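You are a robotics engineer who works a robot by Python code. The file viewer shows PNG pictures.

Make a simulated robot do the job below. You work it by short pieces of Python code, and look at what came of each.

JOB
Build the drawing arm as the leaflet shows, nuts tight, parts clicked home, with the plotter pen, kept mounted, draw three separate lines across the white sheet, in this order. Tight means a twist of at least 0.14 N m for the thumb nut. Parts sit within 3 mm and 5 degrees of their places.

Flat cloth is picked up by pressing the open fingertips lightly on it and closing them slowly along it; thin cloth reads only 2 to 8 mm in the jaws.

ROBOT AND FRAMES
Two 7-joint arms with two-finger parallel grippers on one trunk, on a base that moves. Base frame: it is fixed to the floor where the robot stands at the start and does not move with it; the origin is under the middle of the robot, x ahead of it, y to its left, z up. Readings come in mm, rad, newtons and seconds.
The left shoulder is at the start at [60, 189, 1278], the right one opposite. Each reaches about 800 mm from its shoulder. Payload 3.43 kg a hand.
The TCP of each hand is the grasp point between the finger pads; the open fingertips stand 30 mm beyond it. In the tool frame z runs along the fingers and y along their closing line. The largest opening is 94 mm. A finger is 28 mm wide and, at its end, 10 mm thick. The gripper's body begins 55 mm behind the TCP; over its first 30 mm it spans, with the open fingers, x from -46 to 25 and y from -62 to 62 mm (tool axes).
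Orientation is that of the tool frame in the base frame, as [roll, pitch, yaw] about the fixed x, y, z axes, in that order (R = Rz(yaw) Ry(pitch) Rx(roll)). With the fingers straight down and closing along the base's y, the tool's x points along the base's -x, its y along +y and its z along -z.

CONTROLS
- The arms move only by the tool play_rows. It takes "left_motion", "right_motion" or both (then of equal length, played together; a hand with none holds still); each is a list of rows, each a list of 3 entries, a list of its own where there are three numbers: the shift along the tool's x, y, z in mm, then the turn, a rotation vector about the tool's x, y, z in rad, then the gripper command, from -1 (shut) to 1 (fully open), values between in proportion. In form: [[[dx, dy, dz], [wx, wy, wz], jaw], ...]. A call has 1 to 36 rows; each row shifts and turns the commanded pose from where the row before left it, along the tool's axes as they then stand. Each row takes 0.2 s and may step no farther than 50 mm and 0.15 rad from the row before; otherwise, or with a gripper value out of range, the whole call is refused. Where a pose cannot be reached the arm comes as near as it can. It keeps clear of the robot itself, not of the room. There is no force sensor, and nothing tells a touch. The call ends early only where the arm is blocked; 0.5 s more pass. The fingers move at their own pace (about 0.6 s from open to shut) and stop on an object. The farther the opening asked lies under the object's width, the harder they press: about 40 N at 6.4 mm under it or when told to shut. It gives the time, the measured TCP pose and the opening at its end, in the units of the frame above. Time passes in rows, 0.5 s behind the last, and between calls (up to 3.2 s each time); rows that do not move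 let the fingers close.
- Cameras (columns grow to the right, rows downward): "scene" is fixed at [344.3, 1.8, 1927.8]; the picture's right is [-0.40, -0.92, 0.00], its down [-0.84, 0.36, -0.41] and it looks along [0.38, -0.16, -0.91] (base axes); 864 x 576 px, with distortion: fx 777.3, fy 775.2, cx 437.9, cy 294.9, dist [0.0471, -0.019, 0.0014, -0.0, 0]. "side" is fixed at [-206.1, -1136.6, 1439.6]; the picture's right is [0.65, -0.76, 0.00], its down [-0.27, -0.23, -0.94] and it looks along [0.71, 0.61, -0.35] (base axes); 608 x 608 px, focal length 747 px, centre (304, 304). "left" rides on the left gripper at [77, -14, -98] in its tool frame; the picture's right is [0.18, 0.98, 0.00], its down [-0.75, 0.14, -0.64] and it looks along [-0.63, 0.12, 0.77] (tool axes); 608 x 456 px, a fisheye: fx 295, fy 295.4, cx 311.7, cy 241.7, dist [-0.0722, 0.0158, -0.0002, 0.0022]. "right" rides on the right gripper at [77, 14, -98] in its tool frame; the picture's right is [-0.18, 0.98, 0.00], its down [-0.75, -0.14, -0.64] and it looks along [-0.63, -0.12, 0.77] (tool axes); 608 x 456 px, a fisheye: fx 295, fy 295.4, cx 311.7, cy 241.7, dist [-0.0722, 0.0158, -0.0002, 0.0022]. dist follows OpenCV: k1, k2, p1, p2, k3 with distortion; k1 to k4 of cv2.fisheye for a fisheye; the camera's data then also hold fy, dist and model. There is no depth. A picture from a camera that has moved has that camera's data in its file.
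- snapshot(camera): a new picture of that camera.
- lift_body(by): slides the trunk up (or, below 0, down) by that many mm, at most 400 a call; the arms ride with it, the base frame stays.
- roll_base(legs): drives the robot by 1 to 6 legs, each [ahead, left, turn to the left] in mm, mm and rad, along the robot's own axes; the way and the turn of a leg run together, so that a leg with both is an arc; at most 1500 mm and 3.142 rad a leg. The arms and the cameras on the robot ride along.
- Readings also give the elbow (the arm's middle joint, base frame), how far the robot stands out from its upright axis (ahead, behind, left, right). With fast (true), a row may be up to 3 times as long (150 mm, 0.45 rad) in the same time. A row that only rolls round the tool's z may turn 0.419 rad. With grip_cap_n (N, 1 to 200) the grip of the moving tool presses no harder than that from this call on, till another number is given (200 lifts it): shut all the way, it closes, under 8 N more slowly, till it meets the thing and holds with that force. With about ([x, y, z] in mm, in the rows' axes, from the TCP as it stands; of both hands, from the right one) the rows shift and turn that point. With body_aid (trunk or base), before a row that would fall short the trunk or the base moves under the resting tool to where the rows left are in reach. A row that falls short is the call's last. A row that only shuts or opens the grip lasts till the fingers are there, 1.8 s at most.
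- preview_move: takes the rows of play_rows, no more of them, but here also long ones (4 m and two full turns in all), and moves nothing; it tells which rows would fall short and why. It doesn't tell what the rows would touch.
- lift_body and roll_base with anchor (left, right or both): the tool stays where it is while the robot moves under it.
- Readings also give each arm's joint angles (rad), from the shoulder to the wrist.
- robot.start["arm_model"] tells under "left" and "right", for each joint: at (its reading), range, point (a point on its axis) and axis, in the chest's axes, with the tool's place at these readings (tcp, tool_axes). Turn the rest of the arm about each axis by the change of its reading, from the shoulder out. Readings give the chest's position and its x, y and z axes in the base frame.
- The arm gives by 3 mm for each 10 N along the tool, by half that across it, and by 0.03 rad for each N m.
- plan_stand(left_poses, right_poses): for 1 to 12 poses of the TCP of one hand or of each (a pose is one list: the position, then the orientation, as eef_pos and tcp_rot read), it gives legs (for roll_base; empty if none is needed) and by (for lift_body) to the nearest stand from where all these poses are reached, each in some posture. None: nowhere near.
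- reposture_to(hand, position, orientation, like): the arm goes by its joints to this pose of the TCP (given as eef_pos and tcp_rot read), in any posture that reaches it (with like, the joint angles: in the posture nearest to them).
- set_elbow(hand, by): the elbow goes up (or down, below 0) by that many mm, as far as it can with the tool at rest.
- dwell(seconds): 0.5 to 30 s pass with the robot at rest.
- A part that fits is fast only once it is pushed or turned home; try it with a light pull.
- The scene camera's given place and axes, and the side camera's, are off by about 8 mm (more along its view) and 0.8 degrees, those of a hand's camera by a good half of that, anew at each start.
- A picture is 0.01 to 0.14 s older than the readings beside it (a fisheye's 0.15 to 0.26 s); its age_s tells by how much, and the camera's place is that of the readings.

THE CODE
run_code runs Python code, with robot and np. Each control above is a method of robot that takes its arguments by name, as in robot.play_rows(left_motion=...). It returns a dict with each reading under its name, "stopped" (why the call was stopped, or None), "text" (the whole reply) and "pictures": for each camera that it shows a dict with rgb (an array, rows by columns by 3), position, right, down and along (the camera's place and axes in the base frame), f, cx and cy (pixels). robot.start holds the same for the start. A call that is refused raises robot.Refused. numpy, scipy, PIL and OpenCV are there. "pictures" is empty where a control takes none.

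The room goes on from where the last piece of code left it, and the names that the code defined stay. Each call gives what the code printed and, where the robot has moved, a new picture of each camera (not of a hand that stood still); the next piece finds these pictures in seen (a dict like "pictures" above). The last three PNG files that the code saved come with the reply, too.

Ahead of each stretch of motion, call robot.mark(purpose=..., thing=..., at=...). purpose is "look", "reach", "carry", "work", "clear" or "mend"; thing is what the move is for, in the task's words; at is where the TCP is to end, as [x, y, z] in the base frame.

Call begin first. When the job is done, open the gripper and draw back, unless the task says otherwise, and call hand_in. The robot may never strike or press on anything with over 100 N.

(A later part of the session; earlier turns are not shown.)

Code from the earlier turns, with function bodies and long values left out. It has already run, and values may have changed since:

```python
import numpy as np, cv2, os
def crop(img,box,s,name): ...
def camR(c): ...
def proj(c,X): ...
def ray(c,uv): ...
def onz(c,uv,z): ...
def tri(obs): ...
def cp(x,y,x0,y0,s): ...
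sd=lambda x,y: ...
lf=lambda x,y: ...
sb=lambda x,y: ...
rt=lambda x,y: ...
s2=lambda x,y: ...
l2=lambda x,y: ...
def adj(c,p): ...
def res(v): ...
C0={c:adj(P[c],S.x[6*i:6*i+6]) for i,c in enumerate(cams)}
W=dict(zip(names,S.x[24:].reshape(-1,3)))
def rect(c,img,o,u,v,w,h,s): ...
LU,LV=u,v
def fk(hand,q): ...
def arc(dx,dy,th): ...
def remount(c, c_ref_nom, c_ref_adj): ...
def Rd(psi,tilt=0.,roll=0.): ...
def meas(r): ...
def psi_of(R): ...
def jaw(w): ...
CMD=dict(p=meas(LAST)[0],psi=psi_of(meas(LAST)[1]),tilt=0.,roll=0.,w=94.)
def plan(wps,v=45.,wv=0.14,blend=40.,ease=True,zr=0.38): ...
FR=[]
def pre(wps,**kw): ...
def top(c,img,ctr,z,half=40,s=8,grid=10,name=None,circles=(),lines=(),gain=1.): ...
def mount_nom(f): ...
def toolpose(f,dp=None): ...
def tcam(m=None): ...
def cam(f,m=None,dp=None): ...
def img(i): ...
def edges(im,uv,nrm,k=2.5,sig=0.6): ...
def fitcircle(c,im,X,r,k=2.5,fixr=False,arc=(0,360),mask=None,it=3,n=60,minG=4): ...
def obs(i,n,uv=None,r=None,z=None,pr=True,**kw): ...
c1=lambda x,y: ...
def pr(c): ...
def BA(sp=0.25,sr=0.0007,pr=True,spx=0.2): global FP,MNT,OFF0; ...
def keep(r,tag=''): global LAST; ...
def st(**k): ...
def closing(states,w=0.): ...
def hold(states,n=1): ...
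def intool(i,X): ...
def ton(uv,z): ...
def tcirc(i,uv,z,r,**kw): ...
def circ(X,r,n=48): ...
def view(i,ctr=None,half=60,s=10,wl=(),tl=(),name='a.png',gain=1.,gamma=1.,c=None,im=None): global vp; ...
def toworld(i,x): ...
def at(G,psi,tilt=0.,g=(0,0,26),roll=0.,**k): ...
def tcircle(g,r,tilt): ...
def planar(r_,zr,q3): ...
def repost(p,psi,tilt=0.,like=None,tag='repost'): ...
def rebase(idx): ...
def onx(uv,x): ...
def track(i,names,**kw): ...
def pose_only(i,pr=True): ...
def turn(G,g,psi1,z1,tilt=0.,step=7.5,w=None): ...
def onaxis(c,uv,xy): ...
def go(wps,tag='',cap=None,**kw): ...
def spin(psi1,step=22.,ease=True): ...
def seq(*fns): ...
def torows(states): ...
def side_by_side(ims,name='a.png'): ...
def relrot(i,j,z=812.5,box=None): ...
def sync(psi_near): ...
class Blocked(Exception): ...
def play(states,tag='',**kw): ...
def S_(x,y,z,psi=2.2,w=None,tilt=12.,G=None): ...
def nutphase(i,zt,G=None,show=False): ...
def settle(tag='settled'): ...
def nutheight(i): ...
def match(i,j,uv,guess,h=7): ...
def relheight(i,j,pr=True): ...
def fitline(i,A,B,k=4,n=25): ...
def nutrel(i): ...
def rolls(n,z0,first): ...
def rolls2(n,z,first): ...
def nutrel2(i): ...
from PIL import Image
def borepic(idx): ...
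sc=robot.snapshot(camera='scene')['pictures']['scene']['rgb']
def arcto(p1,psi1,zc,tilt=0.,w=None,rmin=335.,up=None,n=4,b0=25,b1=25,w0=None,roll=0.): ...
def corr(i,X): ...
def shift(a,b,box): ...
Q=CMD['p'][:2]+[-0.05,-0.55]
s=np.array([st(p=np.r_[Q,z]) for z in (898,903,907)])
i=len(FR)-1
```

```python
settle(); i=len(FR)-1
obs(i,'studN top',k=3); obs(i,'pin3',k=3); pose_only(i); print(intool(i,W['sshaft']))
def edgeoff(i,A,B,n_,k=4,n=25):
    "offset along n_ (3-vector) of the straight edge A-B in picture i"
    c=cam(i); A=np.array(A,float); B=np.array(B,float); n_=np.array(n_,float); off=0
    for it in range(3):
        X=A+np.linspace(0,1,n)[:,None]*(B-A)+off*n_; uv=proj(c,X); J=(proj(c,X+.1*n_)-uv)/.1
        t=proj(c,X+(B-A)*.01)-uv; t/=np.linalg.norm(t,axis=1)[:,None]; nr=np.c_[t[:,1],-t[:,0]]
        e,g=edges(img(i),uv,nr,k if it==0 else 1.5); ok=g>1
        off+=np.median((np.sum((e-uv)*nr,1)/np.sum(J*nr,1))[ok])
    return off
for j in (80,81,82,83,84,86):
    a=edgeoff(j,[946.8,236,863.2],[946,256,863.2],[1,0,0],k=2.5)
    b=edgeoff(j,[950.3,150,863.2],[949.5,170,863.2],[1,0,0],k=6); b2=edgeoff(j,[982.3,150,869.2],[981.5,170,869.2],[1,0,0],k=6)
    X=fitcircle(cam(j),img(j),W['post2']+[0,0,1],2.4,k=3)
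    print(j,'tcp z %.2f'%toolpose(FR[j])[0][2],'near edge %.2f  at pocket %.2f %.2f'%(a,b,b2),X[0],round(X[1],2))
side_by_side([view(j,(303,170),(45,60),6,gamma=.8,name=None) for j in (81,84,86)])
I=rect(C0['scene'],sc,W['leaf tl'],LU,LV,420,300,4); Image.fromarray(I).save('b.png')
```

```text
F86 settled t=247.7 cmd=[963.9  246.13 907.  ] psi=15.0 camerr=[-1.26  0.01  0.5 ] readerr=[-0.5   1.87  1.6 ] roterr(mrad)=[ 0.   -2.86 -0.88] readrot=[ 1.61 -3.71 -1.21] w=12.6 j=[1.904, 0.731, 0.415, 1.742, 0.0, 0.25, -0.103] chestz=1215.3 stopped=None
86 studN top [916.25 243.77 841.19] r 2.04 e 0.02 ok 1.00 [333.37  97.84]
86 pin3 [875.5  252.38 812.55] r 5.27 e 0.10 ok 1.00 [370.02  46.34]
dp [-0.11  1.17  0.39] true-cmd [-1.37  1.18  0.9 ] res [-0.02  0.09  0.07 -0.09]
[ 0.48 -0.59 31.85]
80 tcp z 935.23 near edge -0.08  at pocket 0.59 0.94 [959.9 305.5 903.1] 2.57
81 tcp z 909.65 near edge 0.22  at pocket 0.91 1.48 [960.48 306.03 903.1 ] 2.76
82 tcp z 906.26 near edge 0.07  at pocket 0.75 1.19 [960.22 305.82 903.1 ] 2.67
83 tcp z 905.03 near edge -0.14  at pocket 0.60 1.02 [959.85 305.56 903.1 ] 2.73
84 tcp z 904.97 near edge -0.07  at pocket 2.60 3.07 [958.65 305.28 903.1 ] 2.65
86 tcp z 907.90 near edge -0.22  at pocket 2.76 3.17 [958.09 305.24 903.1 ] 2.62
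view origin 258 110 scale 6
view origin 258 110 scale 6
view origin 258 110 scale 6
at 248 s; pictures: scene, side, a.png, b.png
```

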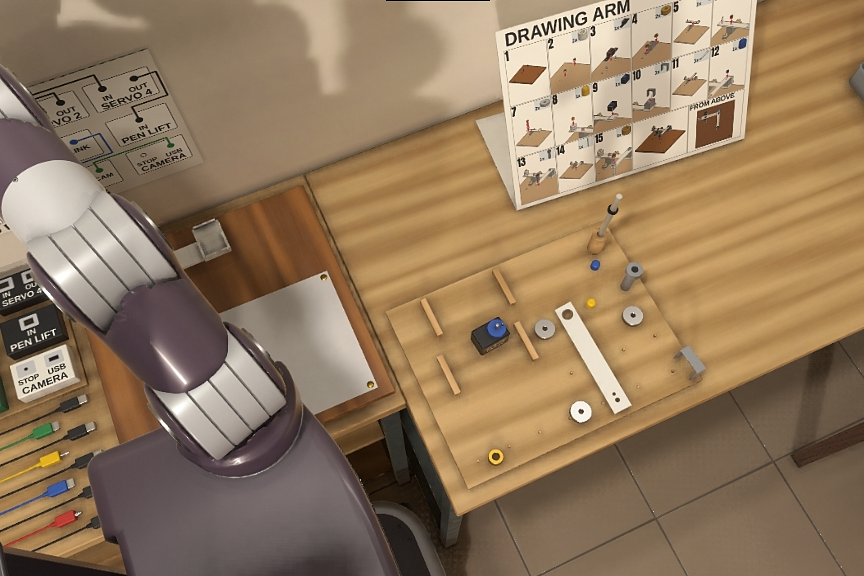

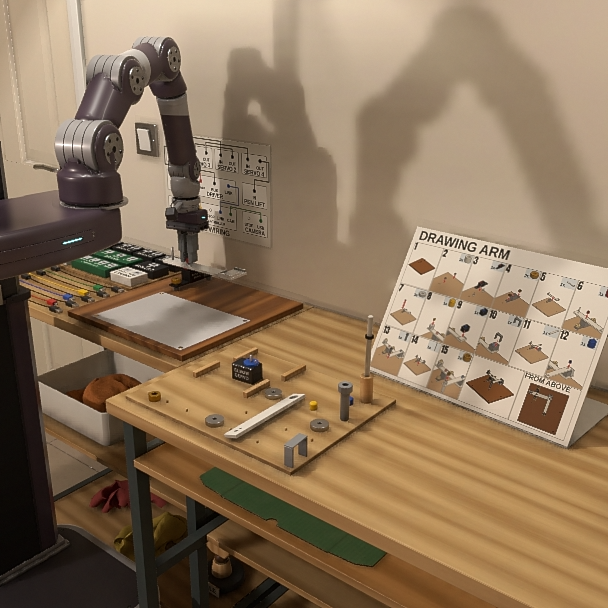

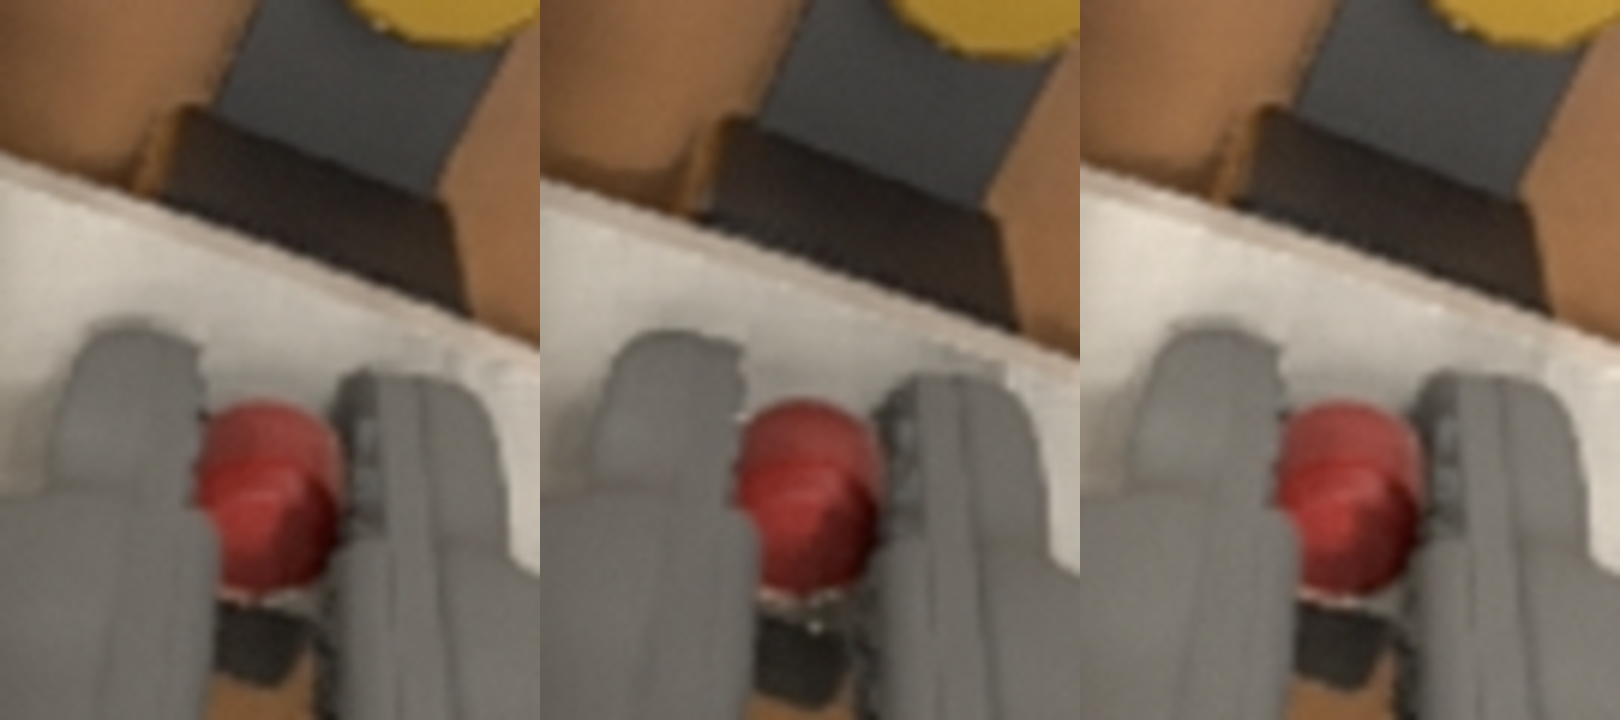

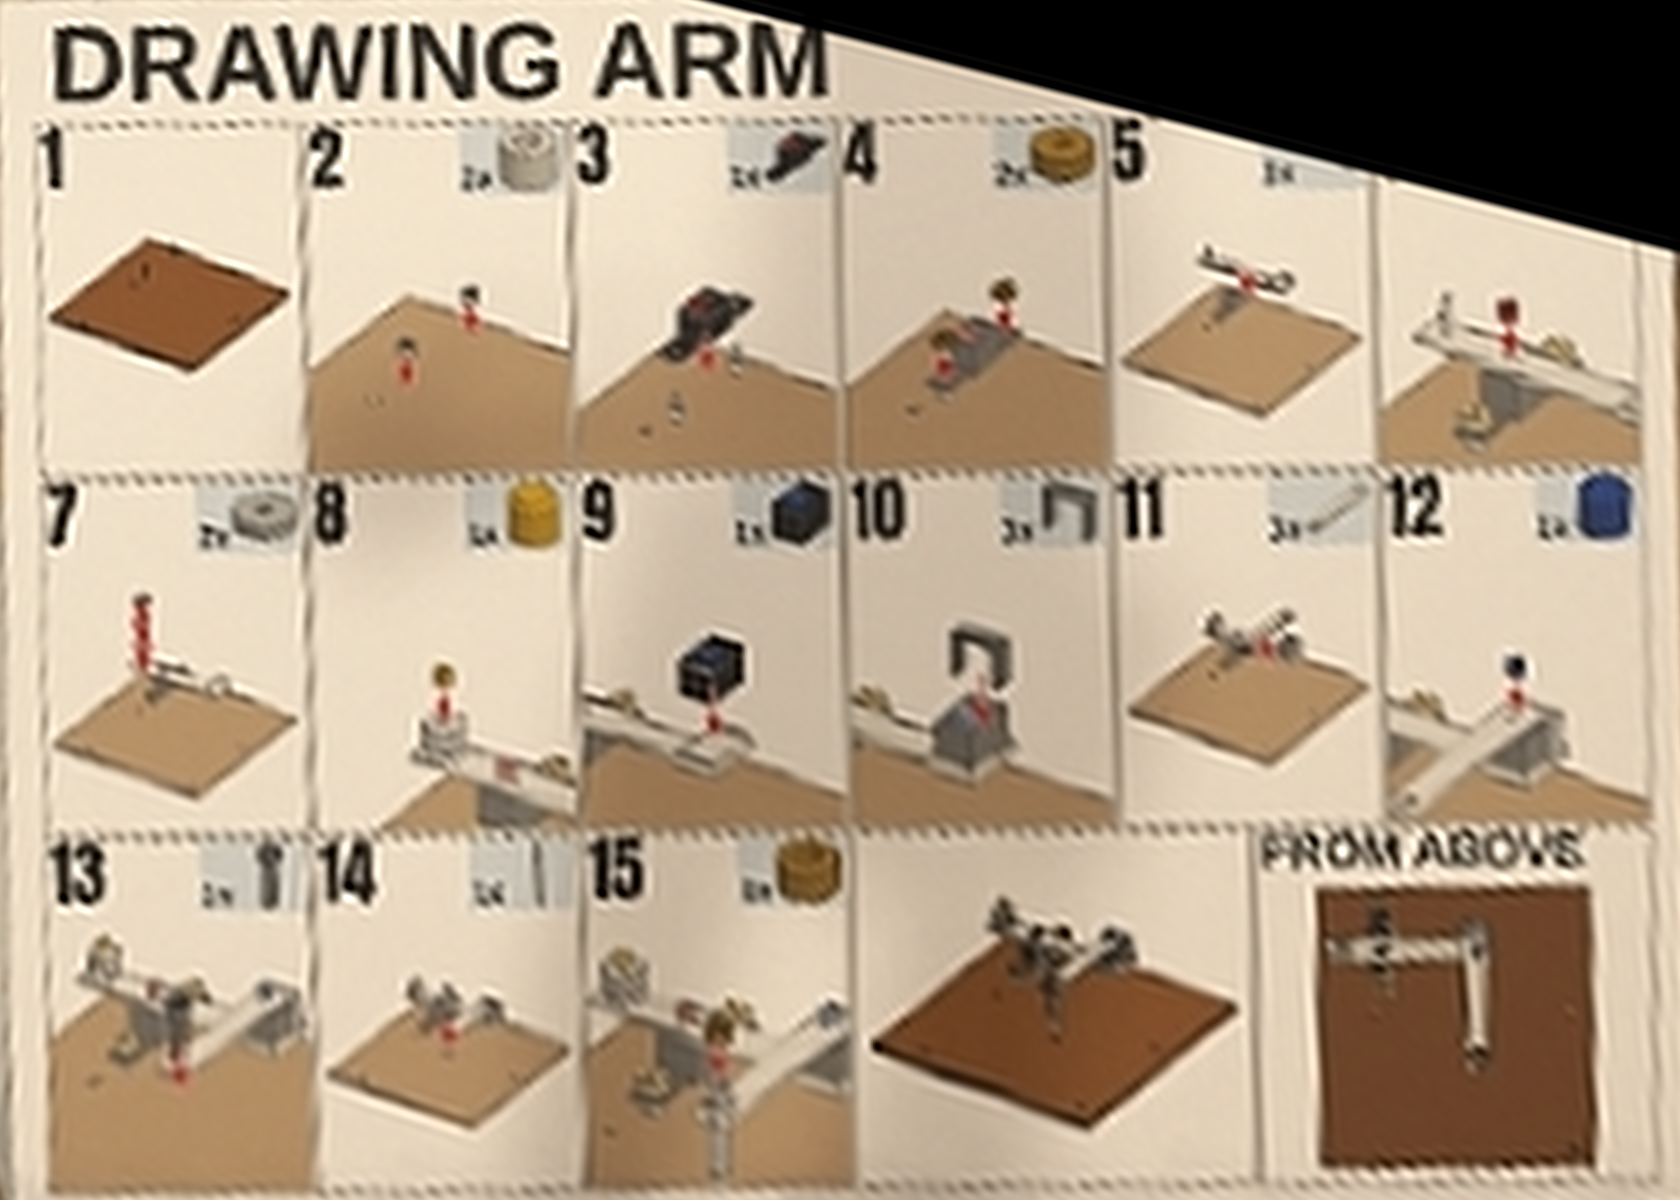

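```python
robot.mark(purpose="work",thing="red cap",at=[Q[0],Q[1]-.5,922])
s=np.array([st(p=np.r_[Q,911]),st(p=np.r_[Q+[0,-.3],917]),st(p=np.r_[Q+[0,-.5],922])])
r=play(hold(s,2),'red cap clear')
i=len(FR)-1
obs(i,'studN top',k=3); obs(i,'pin3',k=3); pose_only(i); print(intool(i,W['sshaft']))
print(tcirc(i,proj(tcam(),np.array([0,0,35]))[0],35,6.9,k=2,arc=(-50,50),fixr=True))
side_by_side([view(j,(303,185),(35,40),10,gamma=.7,name=None,wl=[circ(W['sshaft'],2.4)]) for j in (80,i)])
```

```text
F87 red cap clear t=248.8 cmd=[963.9  245.63 922.  ] psi=15.0 camerr=[-1.85 -0.47  0.6 ] readerr=[-0.6   2.27  0.9 ] roterr(mrad)=[ 1.04 -0.92 -0.62] readrot=[ 1.61 -3.71 -1.21] w=12.6 j=[1.901, 0.689, 0.407, 1.766, -0.002, 0.274, -0.098] chestz=1215.3 stopped=None
87 studN top [916.18 244.24 841.19] r 2.01 e 0.12 ok 1.00 [333.01  94.95]
87 pin3 [875.18 252.81 812.55] r 5.30 e 0.01 ok 1.00 [367.13  47.17]
dp [0.07 0.79 0.03] true-cmd [-1.79  0.32  0.63] res [-0.   -0.01  0.02  0.03]
[-0.3   0.56 46.58]
(array([ 0.13,  0.74, 35.  ]), 6.9, np.float64(0.3268369759013374), np.float64(1.0))
view origin 268 145 scale 10
view origin 268 145 scale 10
at 249 s; pictures: scene, left, side, a.png
```

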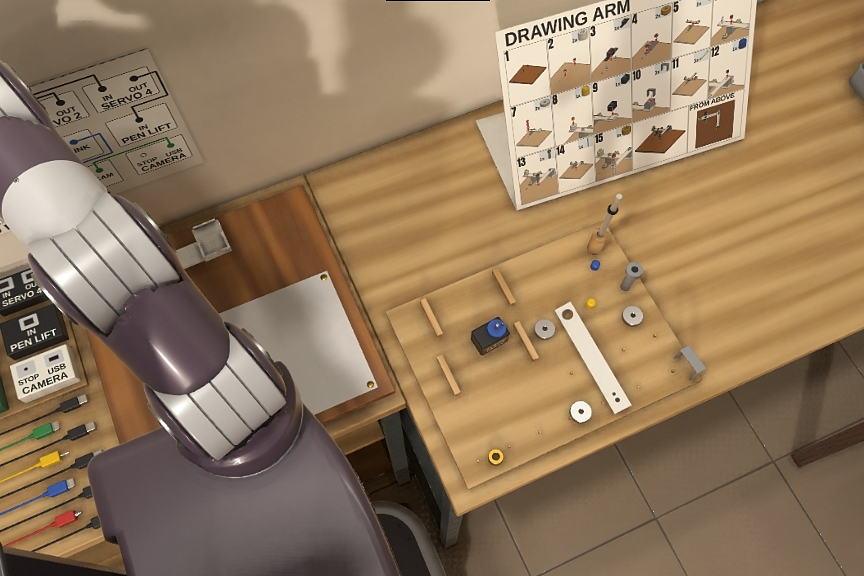

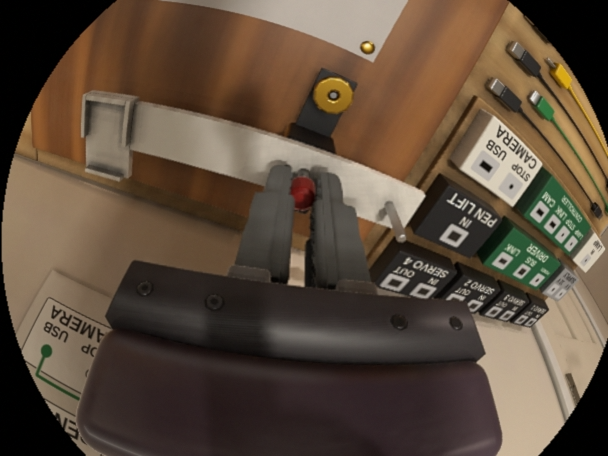

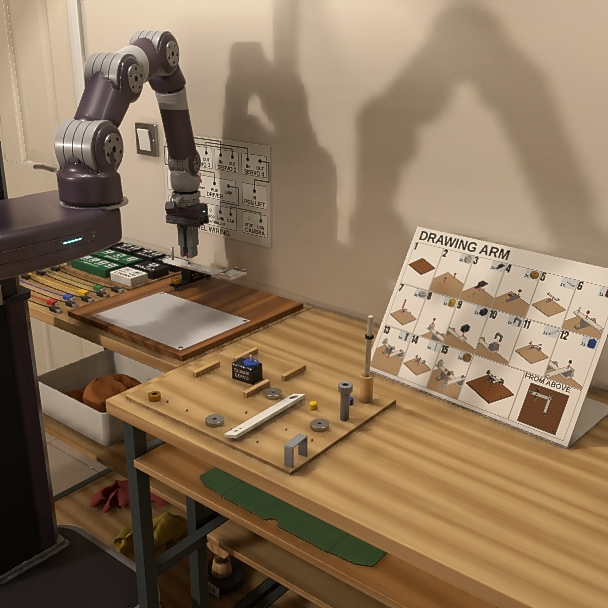

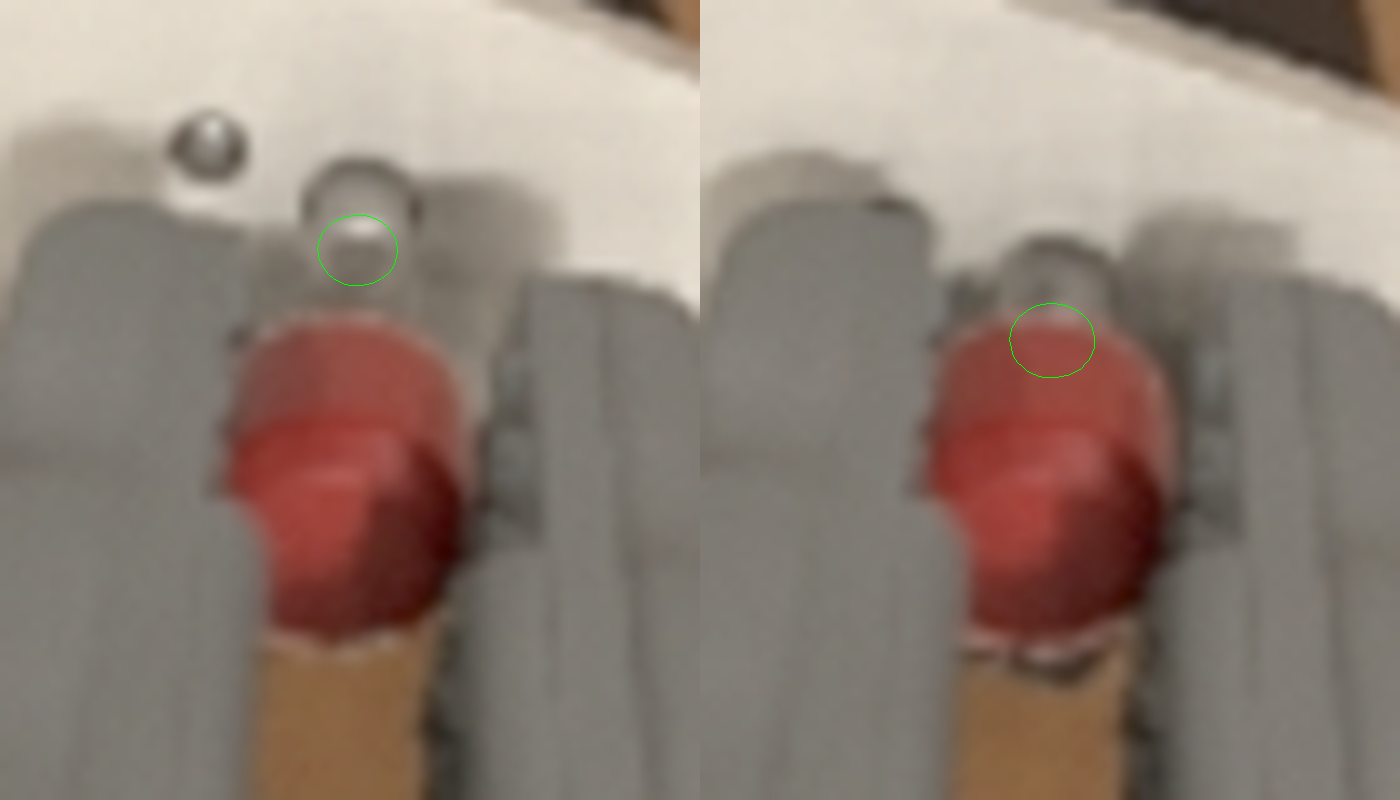

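```python
Q=CMD['p'][:2]+[0.05,0.1]
robot.mark(purpose="work",thing="red cap",at=[Q[0],Q[1],905])
s=np.array([st(p=np.r_[Q,z]) for z in (918,913,910,907.5,905,902.5,900,898)])
r=play(hold(s,3),'red cap press again')
i=len(FR)-1
obs(i,'studN top',k=3); obs(i,'pin3',k=3); pose_only(i); print(intool(i,W['sshaft']))
side_by_side([view(j,(303,185),(35,40),10,gamma=.7,name=None) for j in (84,i)])
```

```text
F88 red cap press again t=251.1 cmd=[963.95 245.73 898.  ] psi=15.0 camerr=[-1.97 -0.03  7.03] readerr=[0.85 1.07 8.4 ] roterr(mrad)=[ 3.74 -5.72  0.53] readrot=[ 4.58 -7.05  1.8 ] w=12.6 j=[1.899, 0.742, 0.421, 1.731, -0.01, 0.241, -0.087] chestz=1215.2 stopped=None
88 studN top [915.82 244.22 841.19] r 2.05 e 0.02 ok 1.00 [334.8   99.34]
88 pin3 [874.81 252.79 812.55] r 5.30 e 0.10 ok 1.00 [371.88  46.59]
dp [0.42 0.81 0.02] true-cmd [-1.55  0.78  7.05] res [-0.01 -0.01  0.02  0.04]
[ 0.26  0.07 29.01]
view origin 268 145 scale 10
view origin 268 145 scale 10
at 251 s; pictures: scene, left, side, a.png
```

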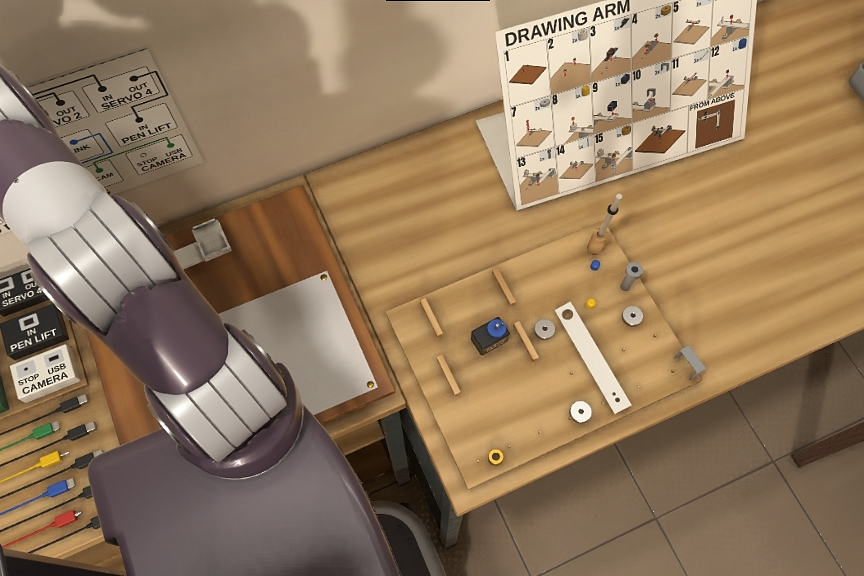

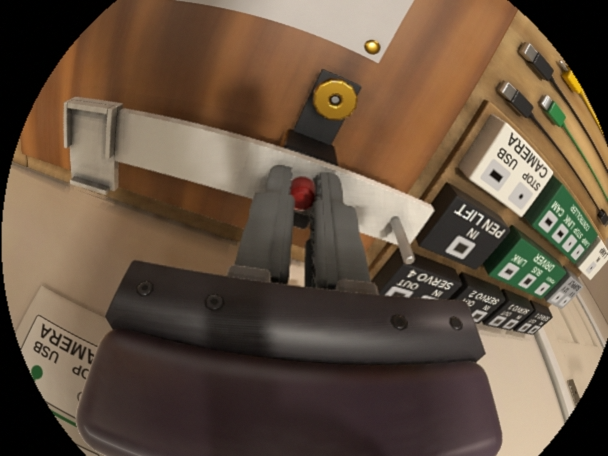

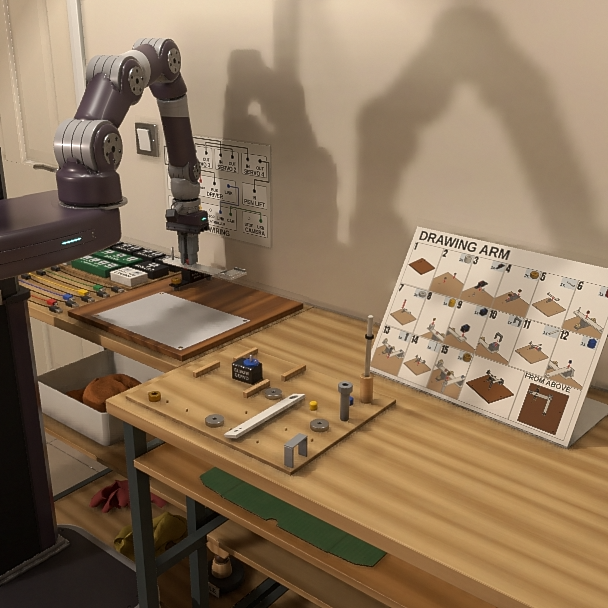

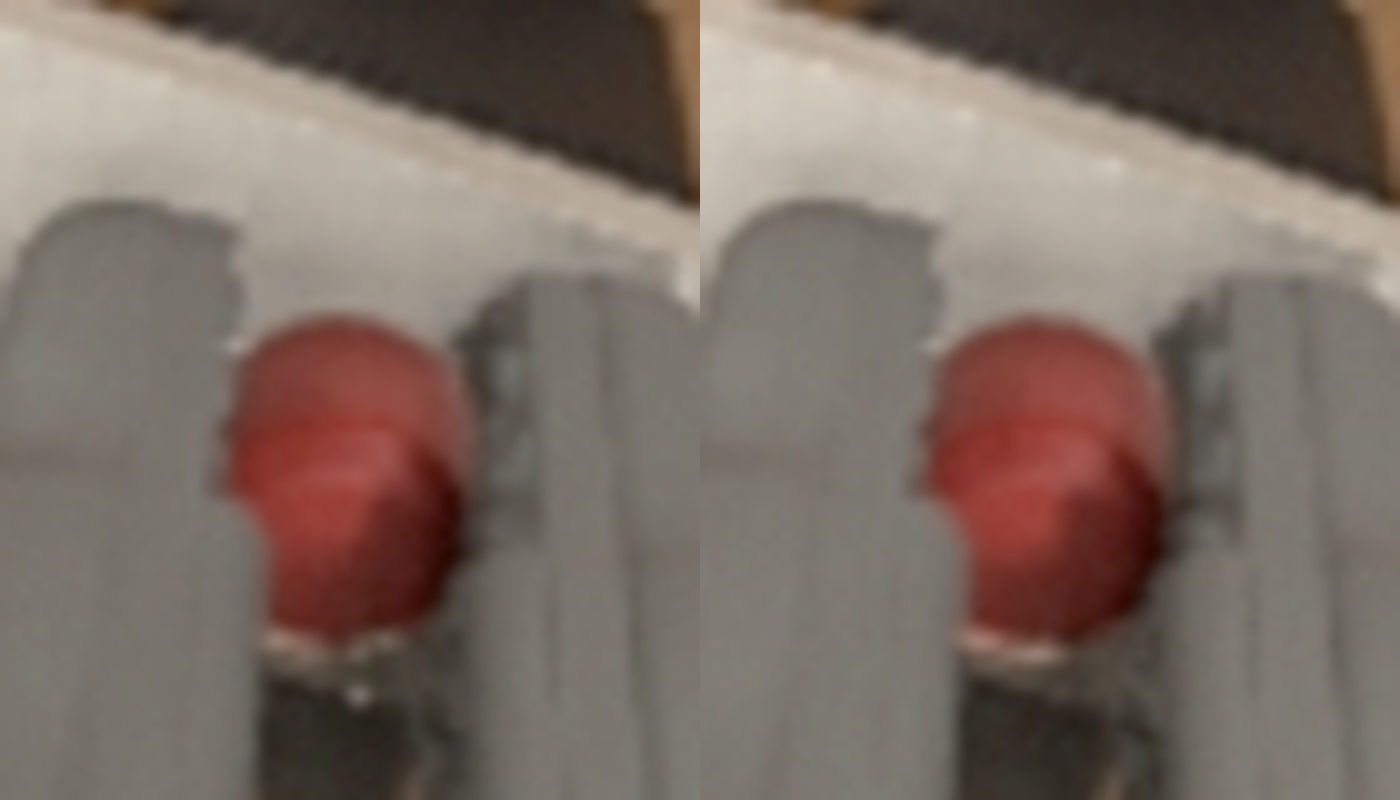

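```python
s=np.array([st(p=np.r_[Q,z]) for z in (901.5,904.5,906.3)])
r=play(hold(s,3),'red cap pull 2')
i=len(FR)-1
obs(i,'studN top',k=3); obs(i,'pin3',k=3); pose_only(i); print(intool(i,W['sshaft']))
side_by_side([view(j,(303,185),(35,40),10,gamma=.7,name=None) for j in (88,i)])
```

```text
F89 red cap pull 2 t=252.4 cmd=[963.95 245.73 906.3 ] psi=15.0 camerr=[-1.59  1.58 -0.99] readerr=[0.75 1.07 0.1 ] roterr(mrad)=[ 3.07 -2.9  -1.35] readrot=[ 5.47 -2.67  0.8 ] w=12.6 j=[1.901, 0.735, 0.422, 1.738, -0.009, 0.241, -0.091] chestz=1215.9 stopped=None
89 studN top [916.27 245.82 841.19] r 2.02 e 0.10 ok 1.00 [334.47  99.51]
89 pin3 [875.27 254.41 812.55] r 5.29 e 0.04 ok 1.00 [371.37  46.87]
dp [-0.02 -0.75 -0.05] true-cmd [-1.6   0.83 -1.04] res [-0.03 -0.02  0.01  0.01]
[ 0.13  0.02 29.21]
view origin 268 145 scale 10
view origin 268 145 scale 10
at 252 s; pictures: scene, side, a.png
```

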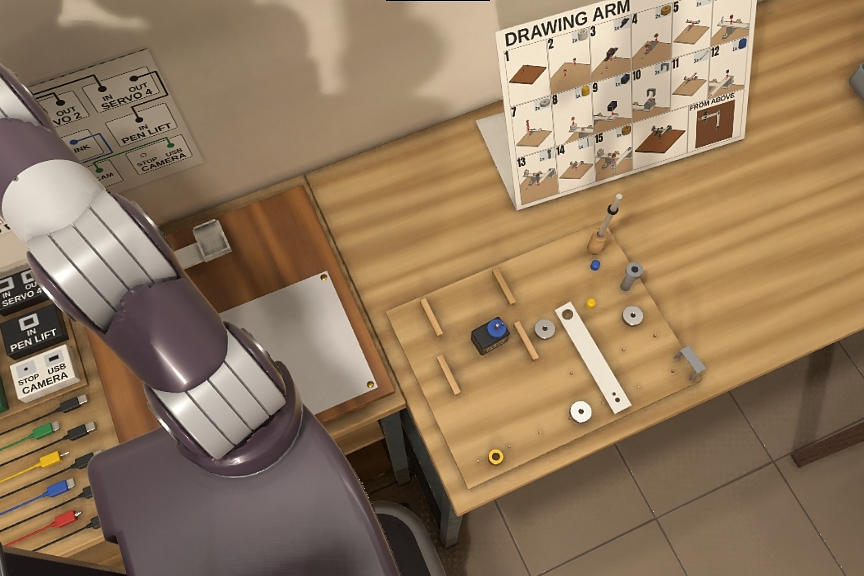

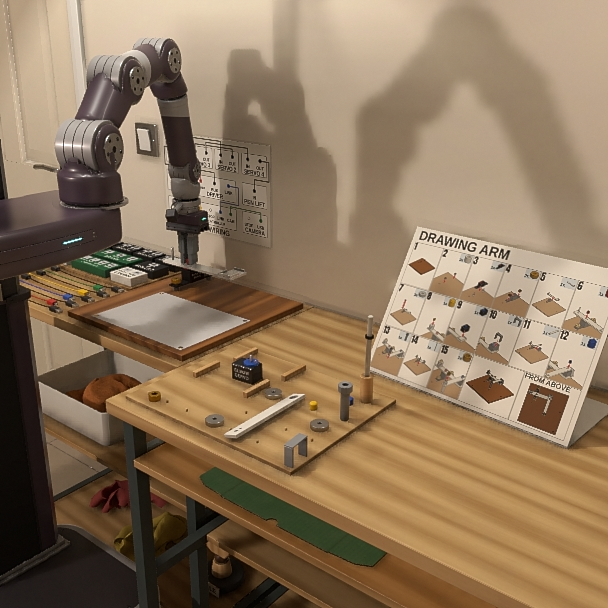

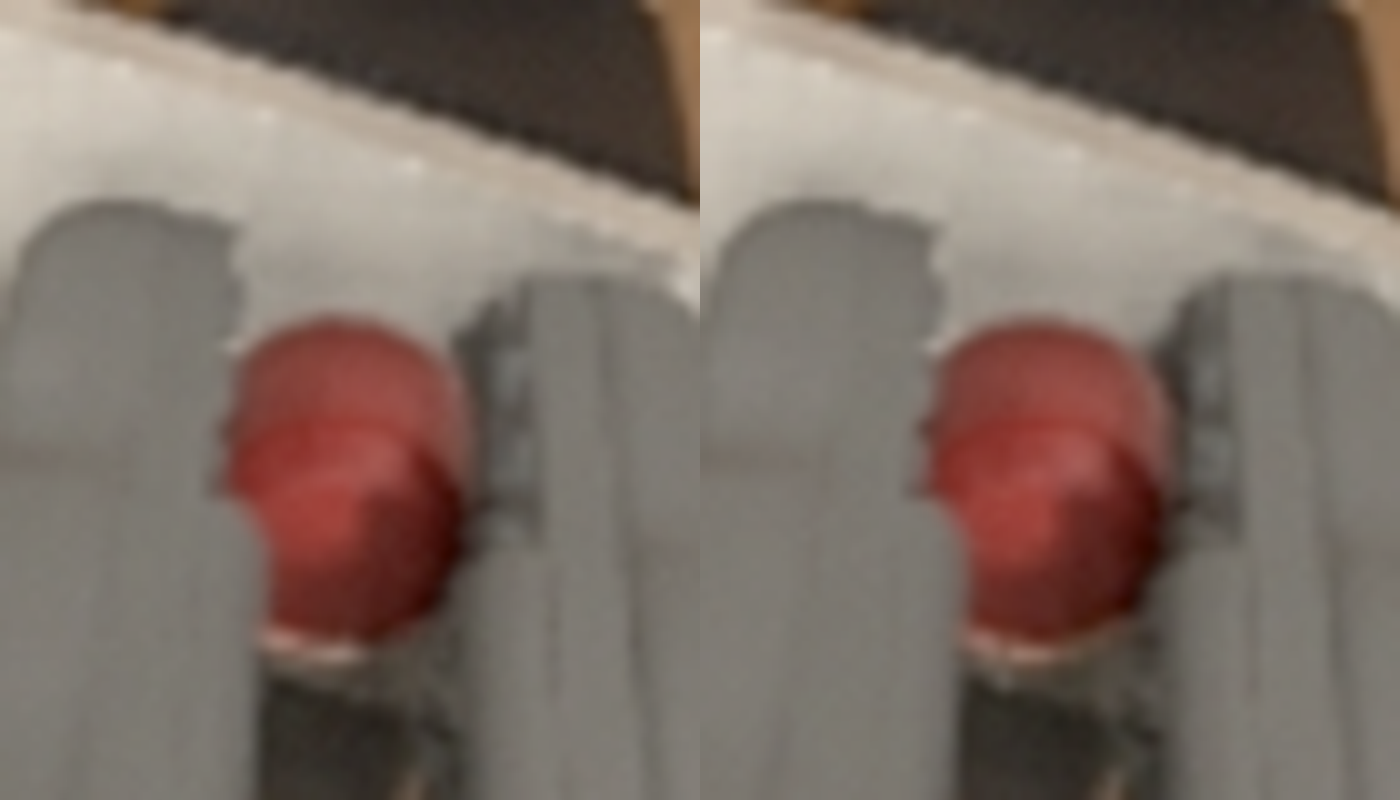

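```python
sc=seen['scene']['rgb']
A=top(C0['scene'],sc,(650,-300),810,half=(165,205),s=4,grid=20,name='a.png')
side_by_side([view(77,(314,245),(15,15),16,name=None),view(46,(72,158),(15,15),16,name=None),view(13,None,(300,200),2,name=None)],'b.png')
```

```text
view origin 299 230 scale 16
view origin 57 143 scale 16
view origin 3 -10 scale 2
at 252 s; pictures: a.png
```

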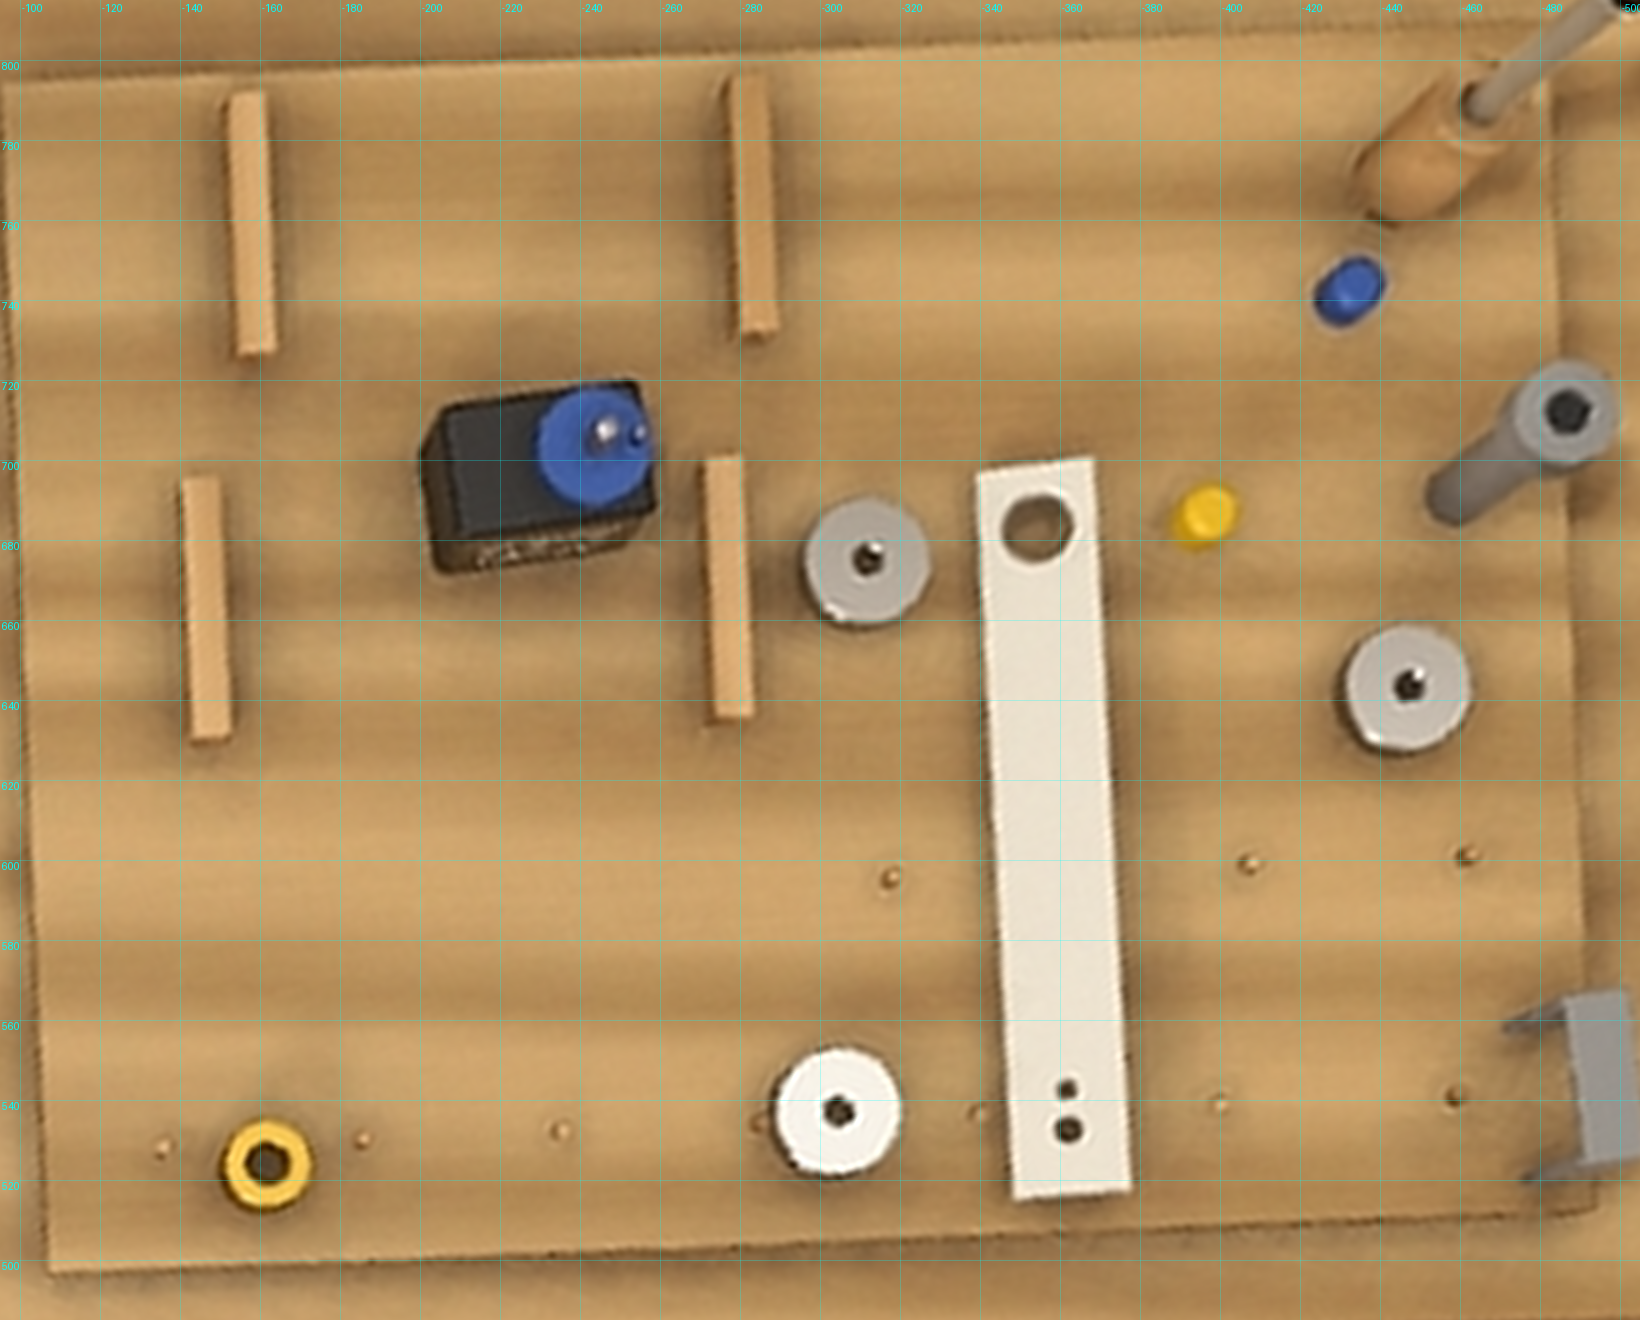

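```python
for n in ('w1','w2','w3'):
    X=fitcircle(C0['scene'],sc,W[n],15.6,k=3); print(n,X[0]-W[n],X[1]); 
robot.mark(purpose="reach",thing="steel weight 1",at=[536.5,-303,864])
s=seq(lambda:np.array([st(p=np.r_[Q,904.6]),st(p=np.r_[Q,904.6],w=24),st(p=np.r_[Q,904.6],w=24)]),lambda:hold(plan(arcto([537,-303.3,864],-95,(945,910),w=43)),2))
r=play(s,'over w1')
i=len(FR)-1
X=obs(i,'w1',k=5); X2=fitcircle(cam(i),img(i),X,3.5,k=2); print(X2, intool(i,X))
view(i,X,(110,90),5,wl=[circ(X,15.6),circ(X2[0],X2[1])])
```

```text
w1 [-0.98  0.12  0.  ] 15.333524493801024
w2 [-1.21  0.8   0.  ] 15.273237578067024
w3 [-0.63  0.85  0.  ] 15.314665643408105
F90 over w1 t=258.8 cmd=[ 537.  -303.3  864. ] psi=-95.0 camerr=[-0.31  1.24 -0.6 ] readerr=[-0.1  0.5  1.5] roterr(mrad)=[ 1.51 -2.32  3.96] readrot=[-0.05 -0.59  2.47] w=43.0 j=[-0.222, 0.96, 0.38, 1.419, -0.003, 0.38, 0.112] chestz=1214.7 stopped=None
90 w1 [ 536.3  -302.07  814.67] r 15.54 e 0.23 ok 1.00 [301.1  176.37]
(array([ 536.37, -302.13,  814.67]), np.float64(3.7633003312840625), np.float64(0.10592085964550525), np.float64(1.0)) [-0.13 -0.49 48.73]
view origin 191 86 scale 5
at 259 s; pictures: scene, left, side, a.png
```

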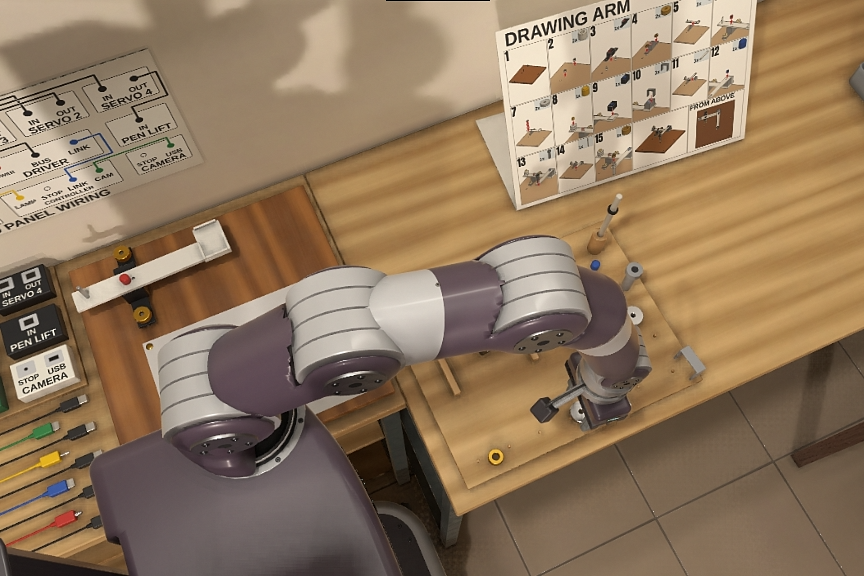

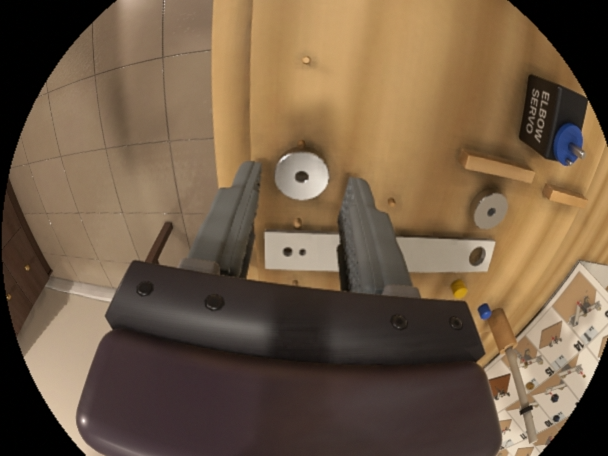

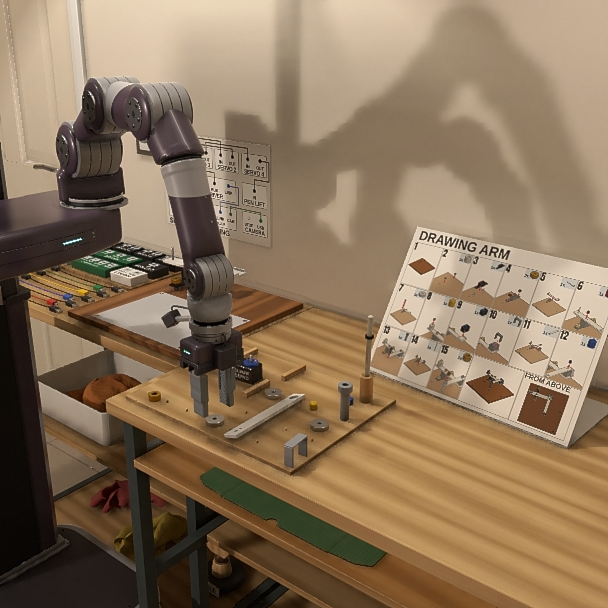

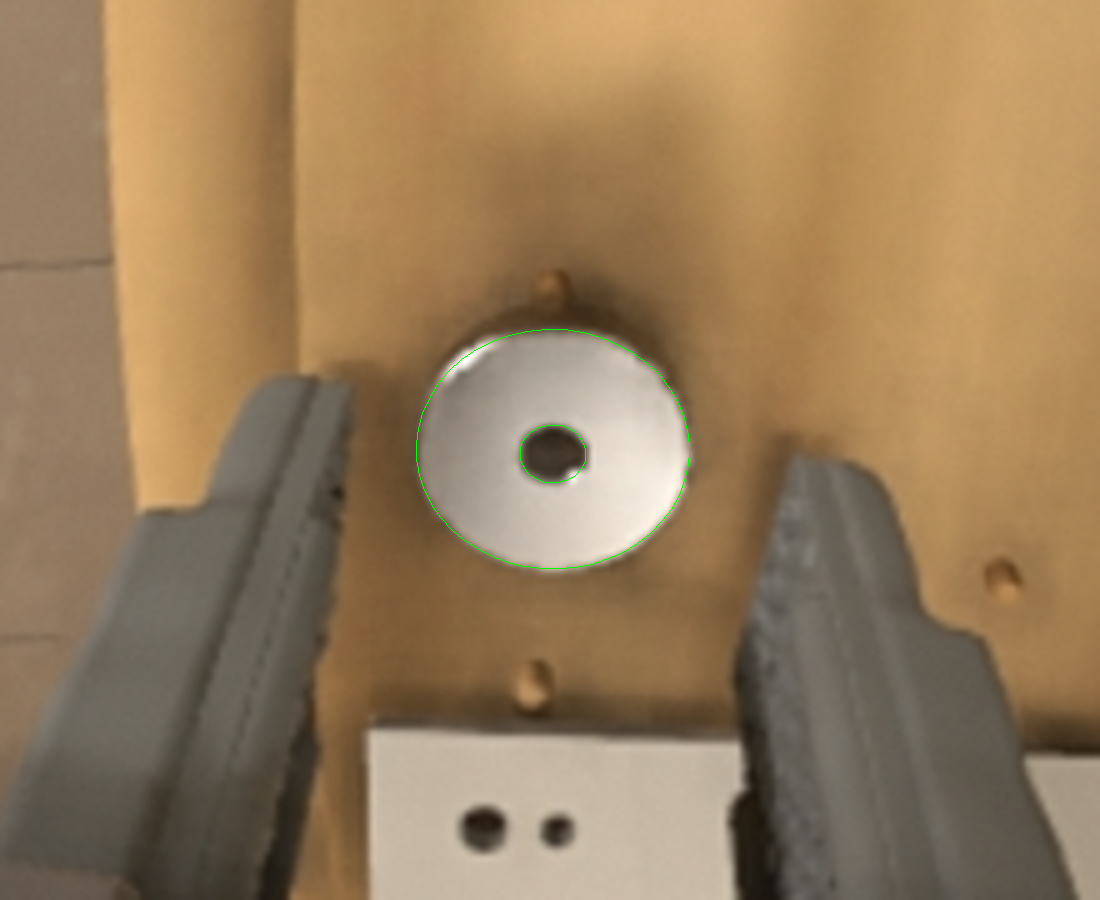

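```python
Q=corr(90,X2[0])
robot.mark(purpose="reach",thing="steel weight 1",at=[Q[0],Q[1],838])
r=play(hold(closing(hold(plan([dict(p=np.r_[Q,838])],v=13)))),'grip w1',grip_cap_n=30)
i=len(FR)-1
Xt=tcirc(i,proj(tcam(),np.array([0,0,23.3]))[0],23.3,3.75,k=4); print(Xt, tcirc(i,proj(tcam(),Xt[0])[0],23.3,15.5,k=2))
W['post2']=np.array([958.1,305.2,903.2])
assert 29<FR[-1]['w']<33
T1=at(W['post2']+[1.5,-0.6,12],25,0,g=(Xt[0][0],0,32))
robot.mark(purpose="carry",thing="steel weight 1",at=list(T1['p']))
r=play(hold(plan(arcto(T1['p'],25,(905,962),b1=12)),2),'w1 over post')
i=len(FR)-1
obs(i,'studN top',k=3); obs(i,'pin3',k=3); pose_only(i)
Xt=tcirc(i,proj(tcam(),np.array([0,0,23.3]))[0],23.3,3.75,k=4); print(Xt)
view(i,(280,170),(130,90),5,wl=[circ(np.r_[W['post2'][:2],869.2],3.1),circ(W['post2'],2.4),circ(np.r_[W['sshaft'][:2],881.2],4.85)],gamma=.8)
```

```text
F91 grip w1 t=261.0 cmd=[ 536.68 -303.37  838.  ] psi=-95.0 camerr=[-0.26 -0.17  0.39] readerr=[ 0.72 -0.93  2.  ] roterr(mrad)=[ 2.69 -0.21  4.5 ] readrot=[ 1.94 -0.76  2.47] w=29.1 j=[-0.222, 1.038, 0.382, 1.36, -0.003, 0.361, 0.11] chestz=1214.7 stopped=None
(array([-0.65, -0.04, 23.3 ]), np.float64(3.8960401516982244), np.float64(0.11982495727690132), np.float64(1.0)) (array([-0.25, -0.15, 23.3 ]), np.float64(15.843680859665342), np.float64(0.2629623381280325), np.float64(1.0))
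F92 w1 over post t=266.7 cmd=[959.01 304.33 947.2 ] psi=25.0 camerr=[-2.87 -0.61  1.81] readerr=[-3.01  0.57  2.8 ] roterr(mrad)=[-1.21  3.64  3.16] readrot=[1.5  2.91 1.26] w=29.1 j=[2.047, 0.653, 0.391, 1.709, 0.0, 0.391, -0.068] chestz=1217.6 stopped=None
92 studN top [915.81 243.34 841.19] r 2.01 e 0.01 ok 1.00 [265.78  56.16]
92 pin3 [874.98 251.96 812.55] r 5.31 e 0.03 ok 1.00 [310.57  21.34]
dp [0.36 1.64 0.13] true-cmd [-2.5   1.04  1.95] res [-0.01  0.1   0.06 -0.05]
(array([-0.48, -0.02, 23.3 ]), np.float64(3.8796175589335378), np.float64(0.22993009096432826), np.float64(1.0))
view origin 150 80 scale 5
at 267 s; pictures: scene, left, side, a.png
```

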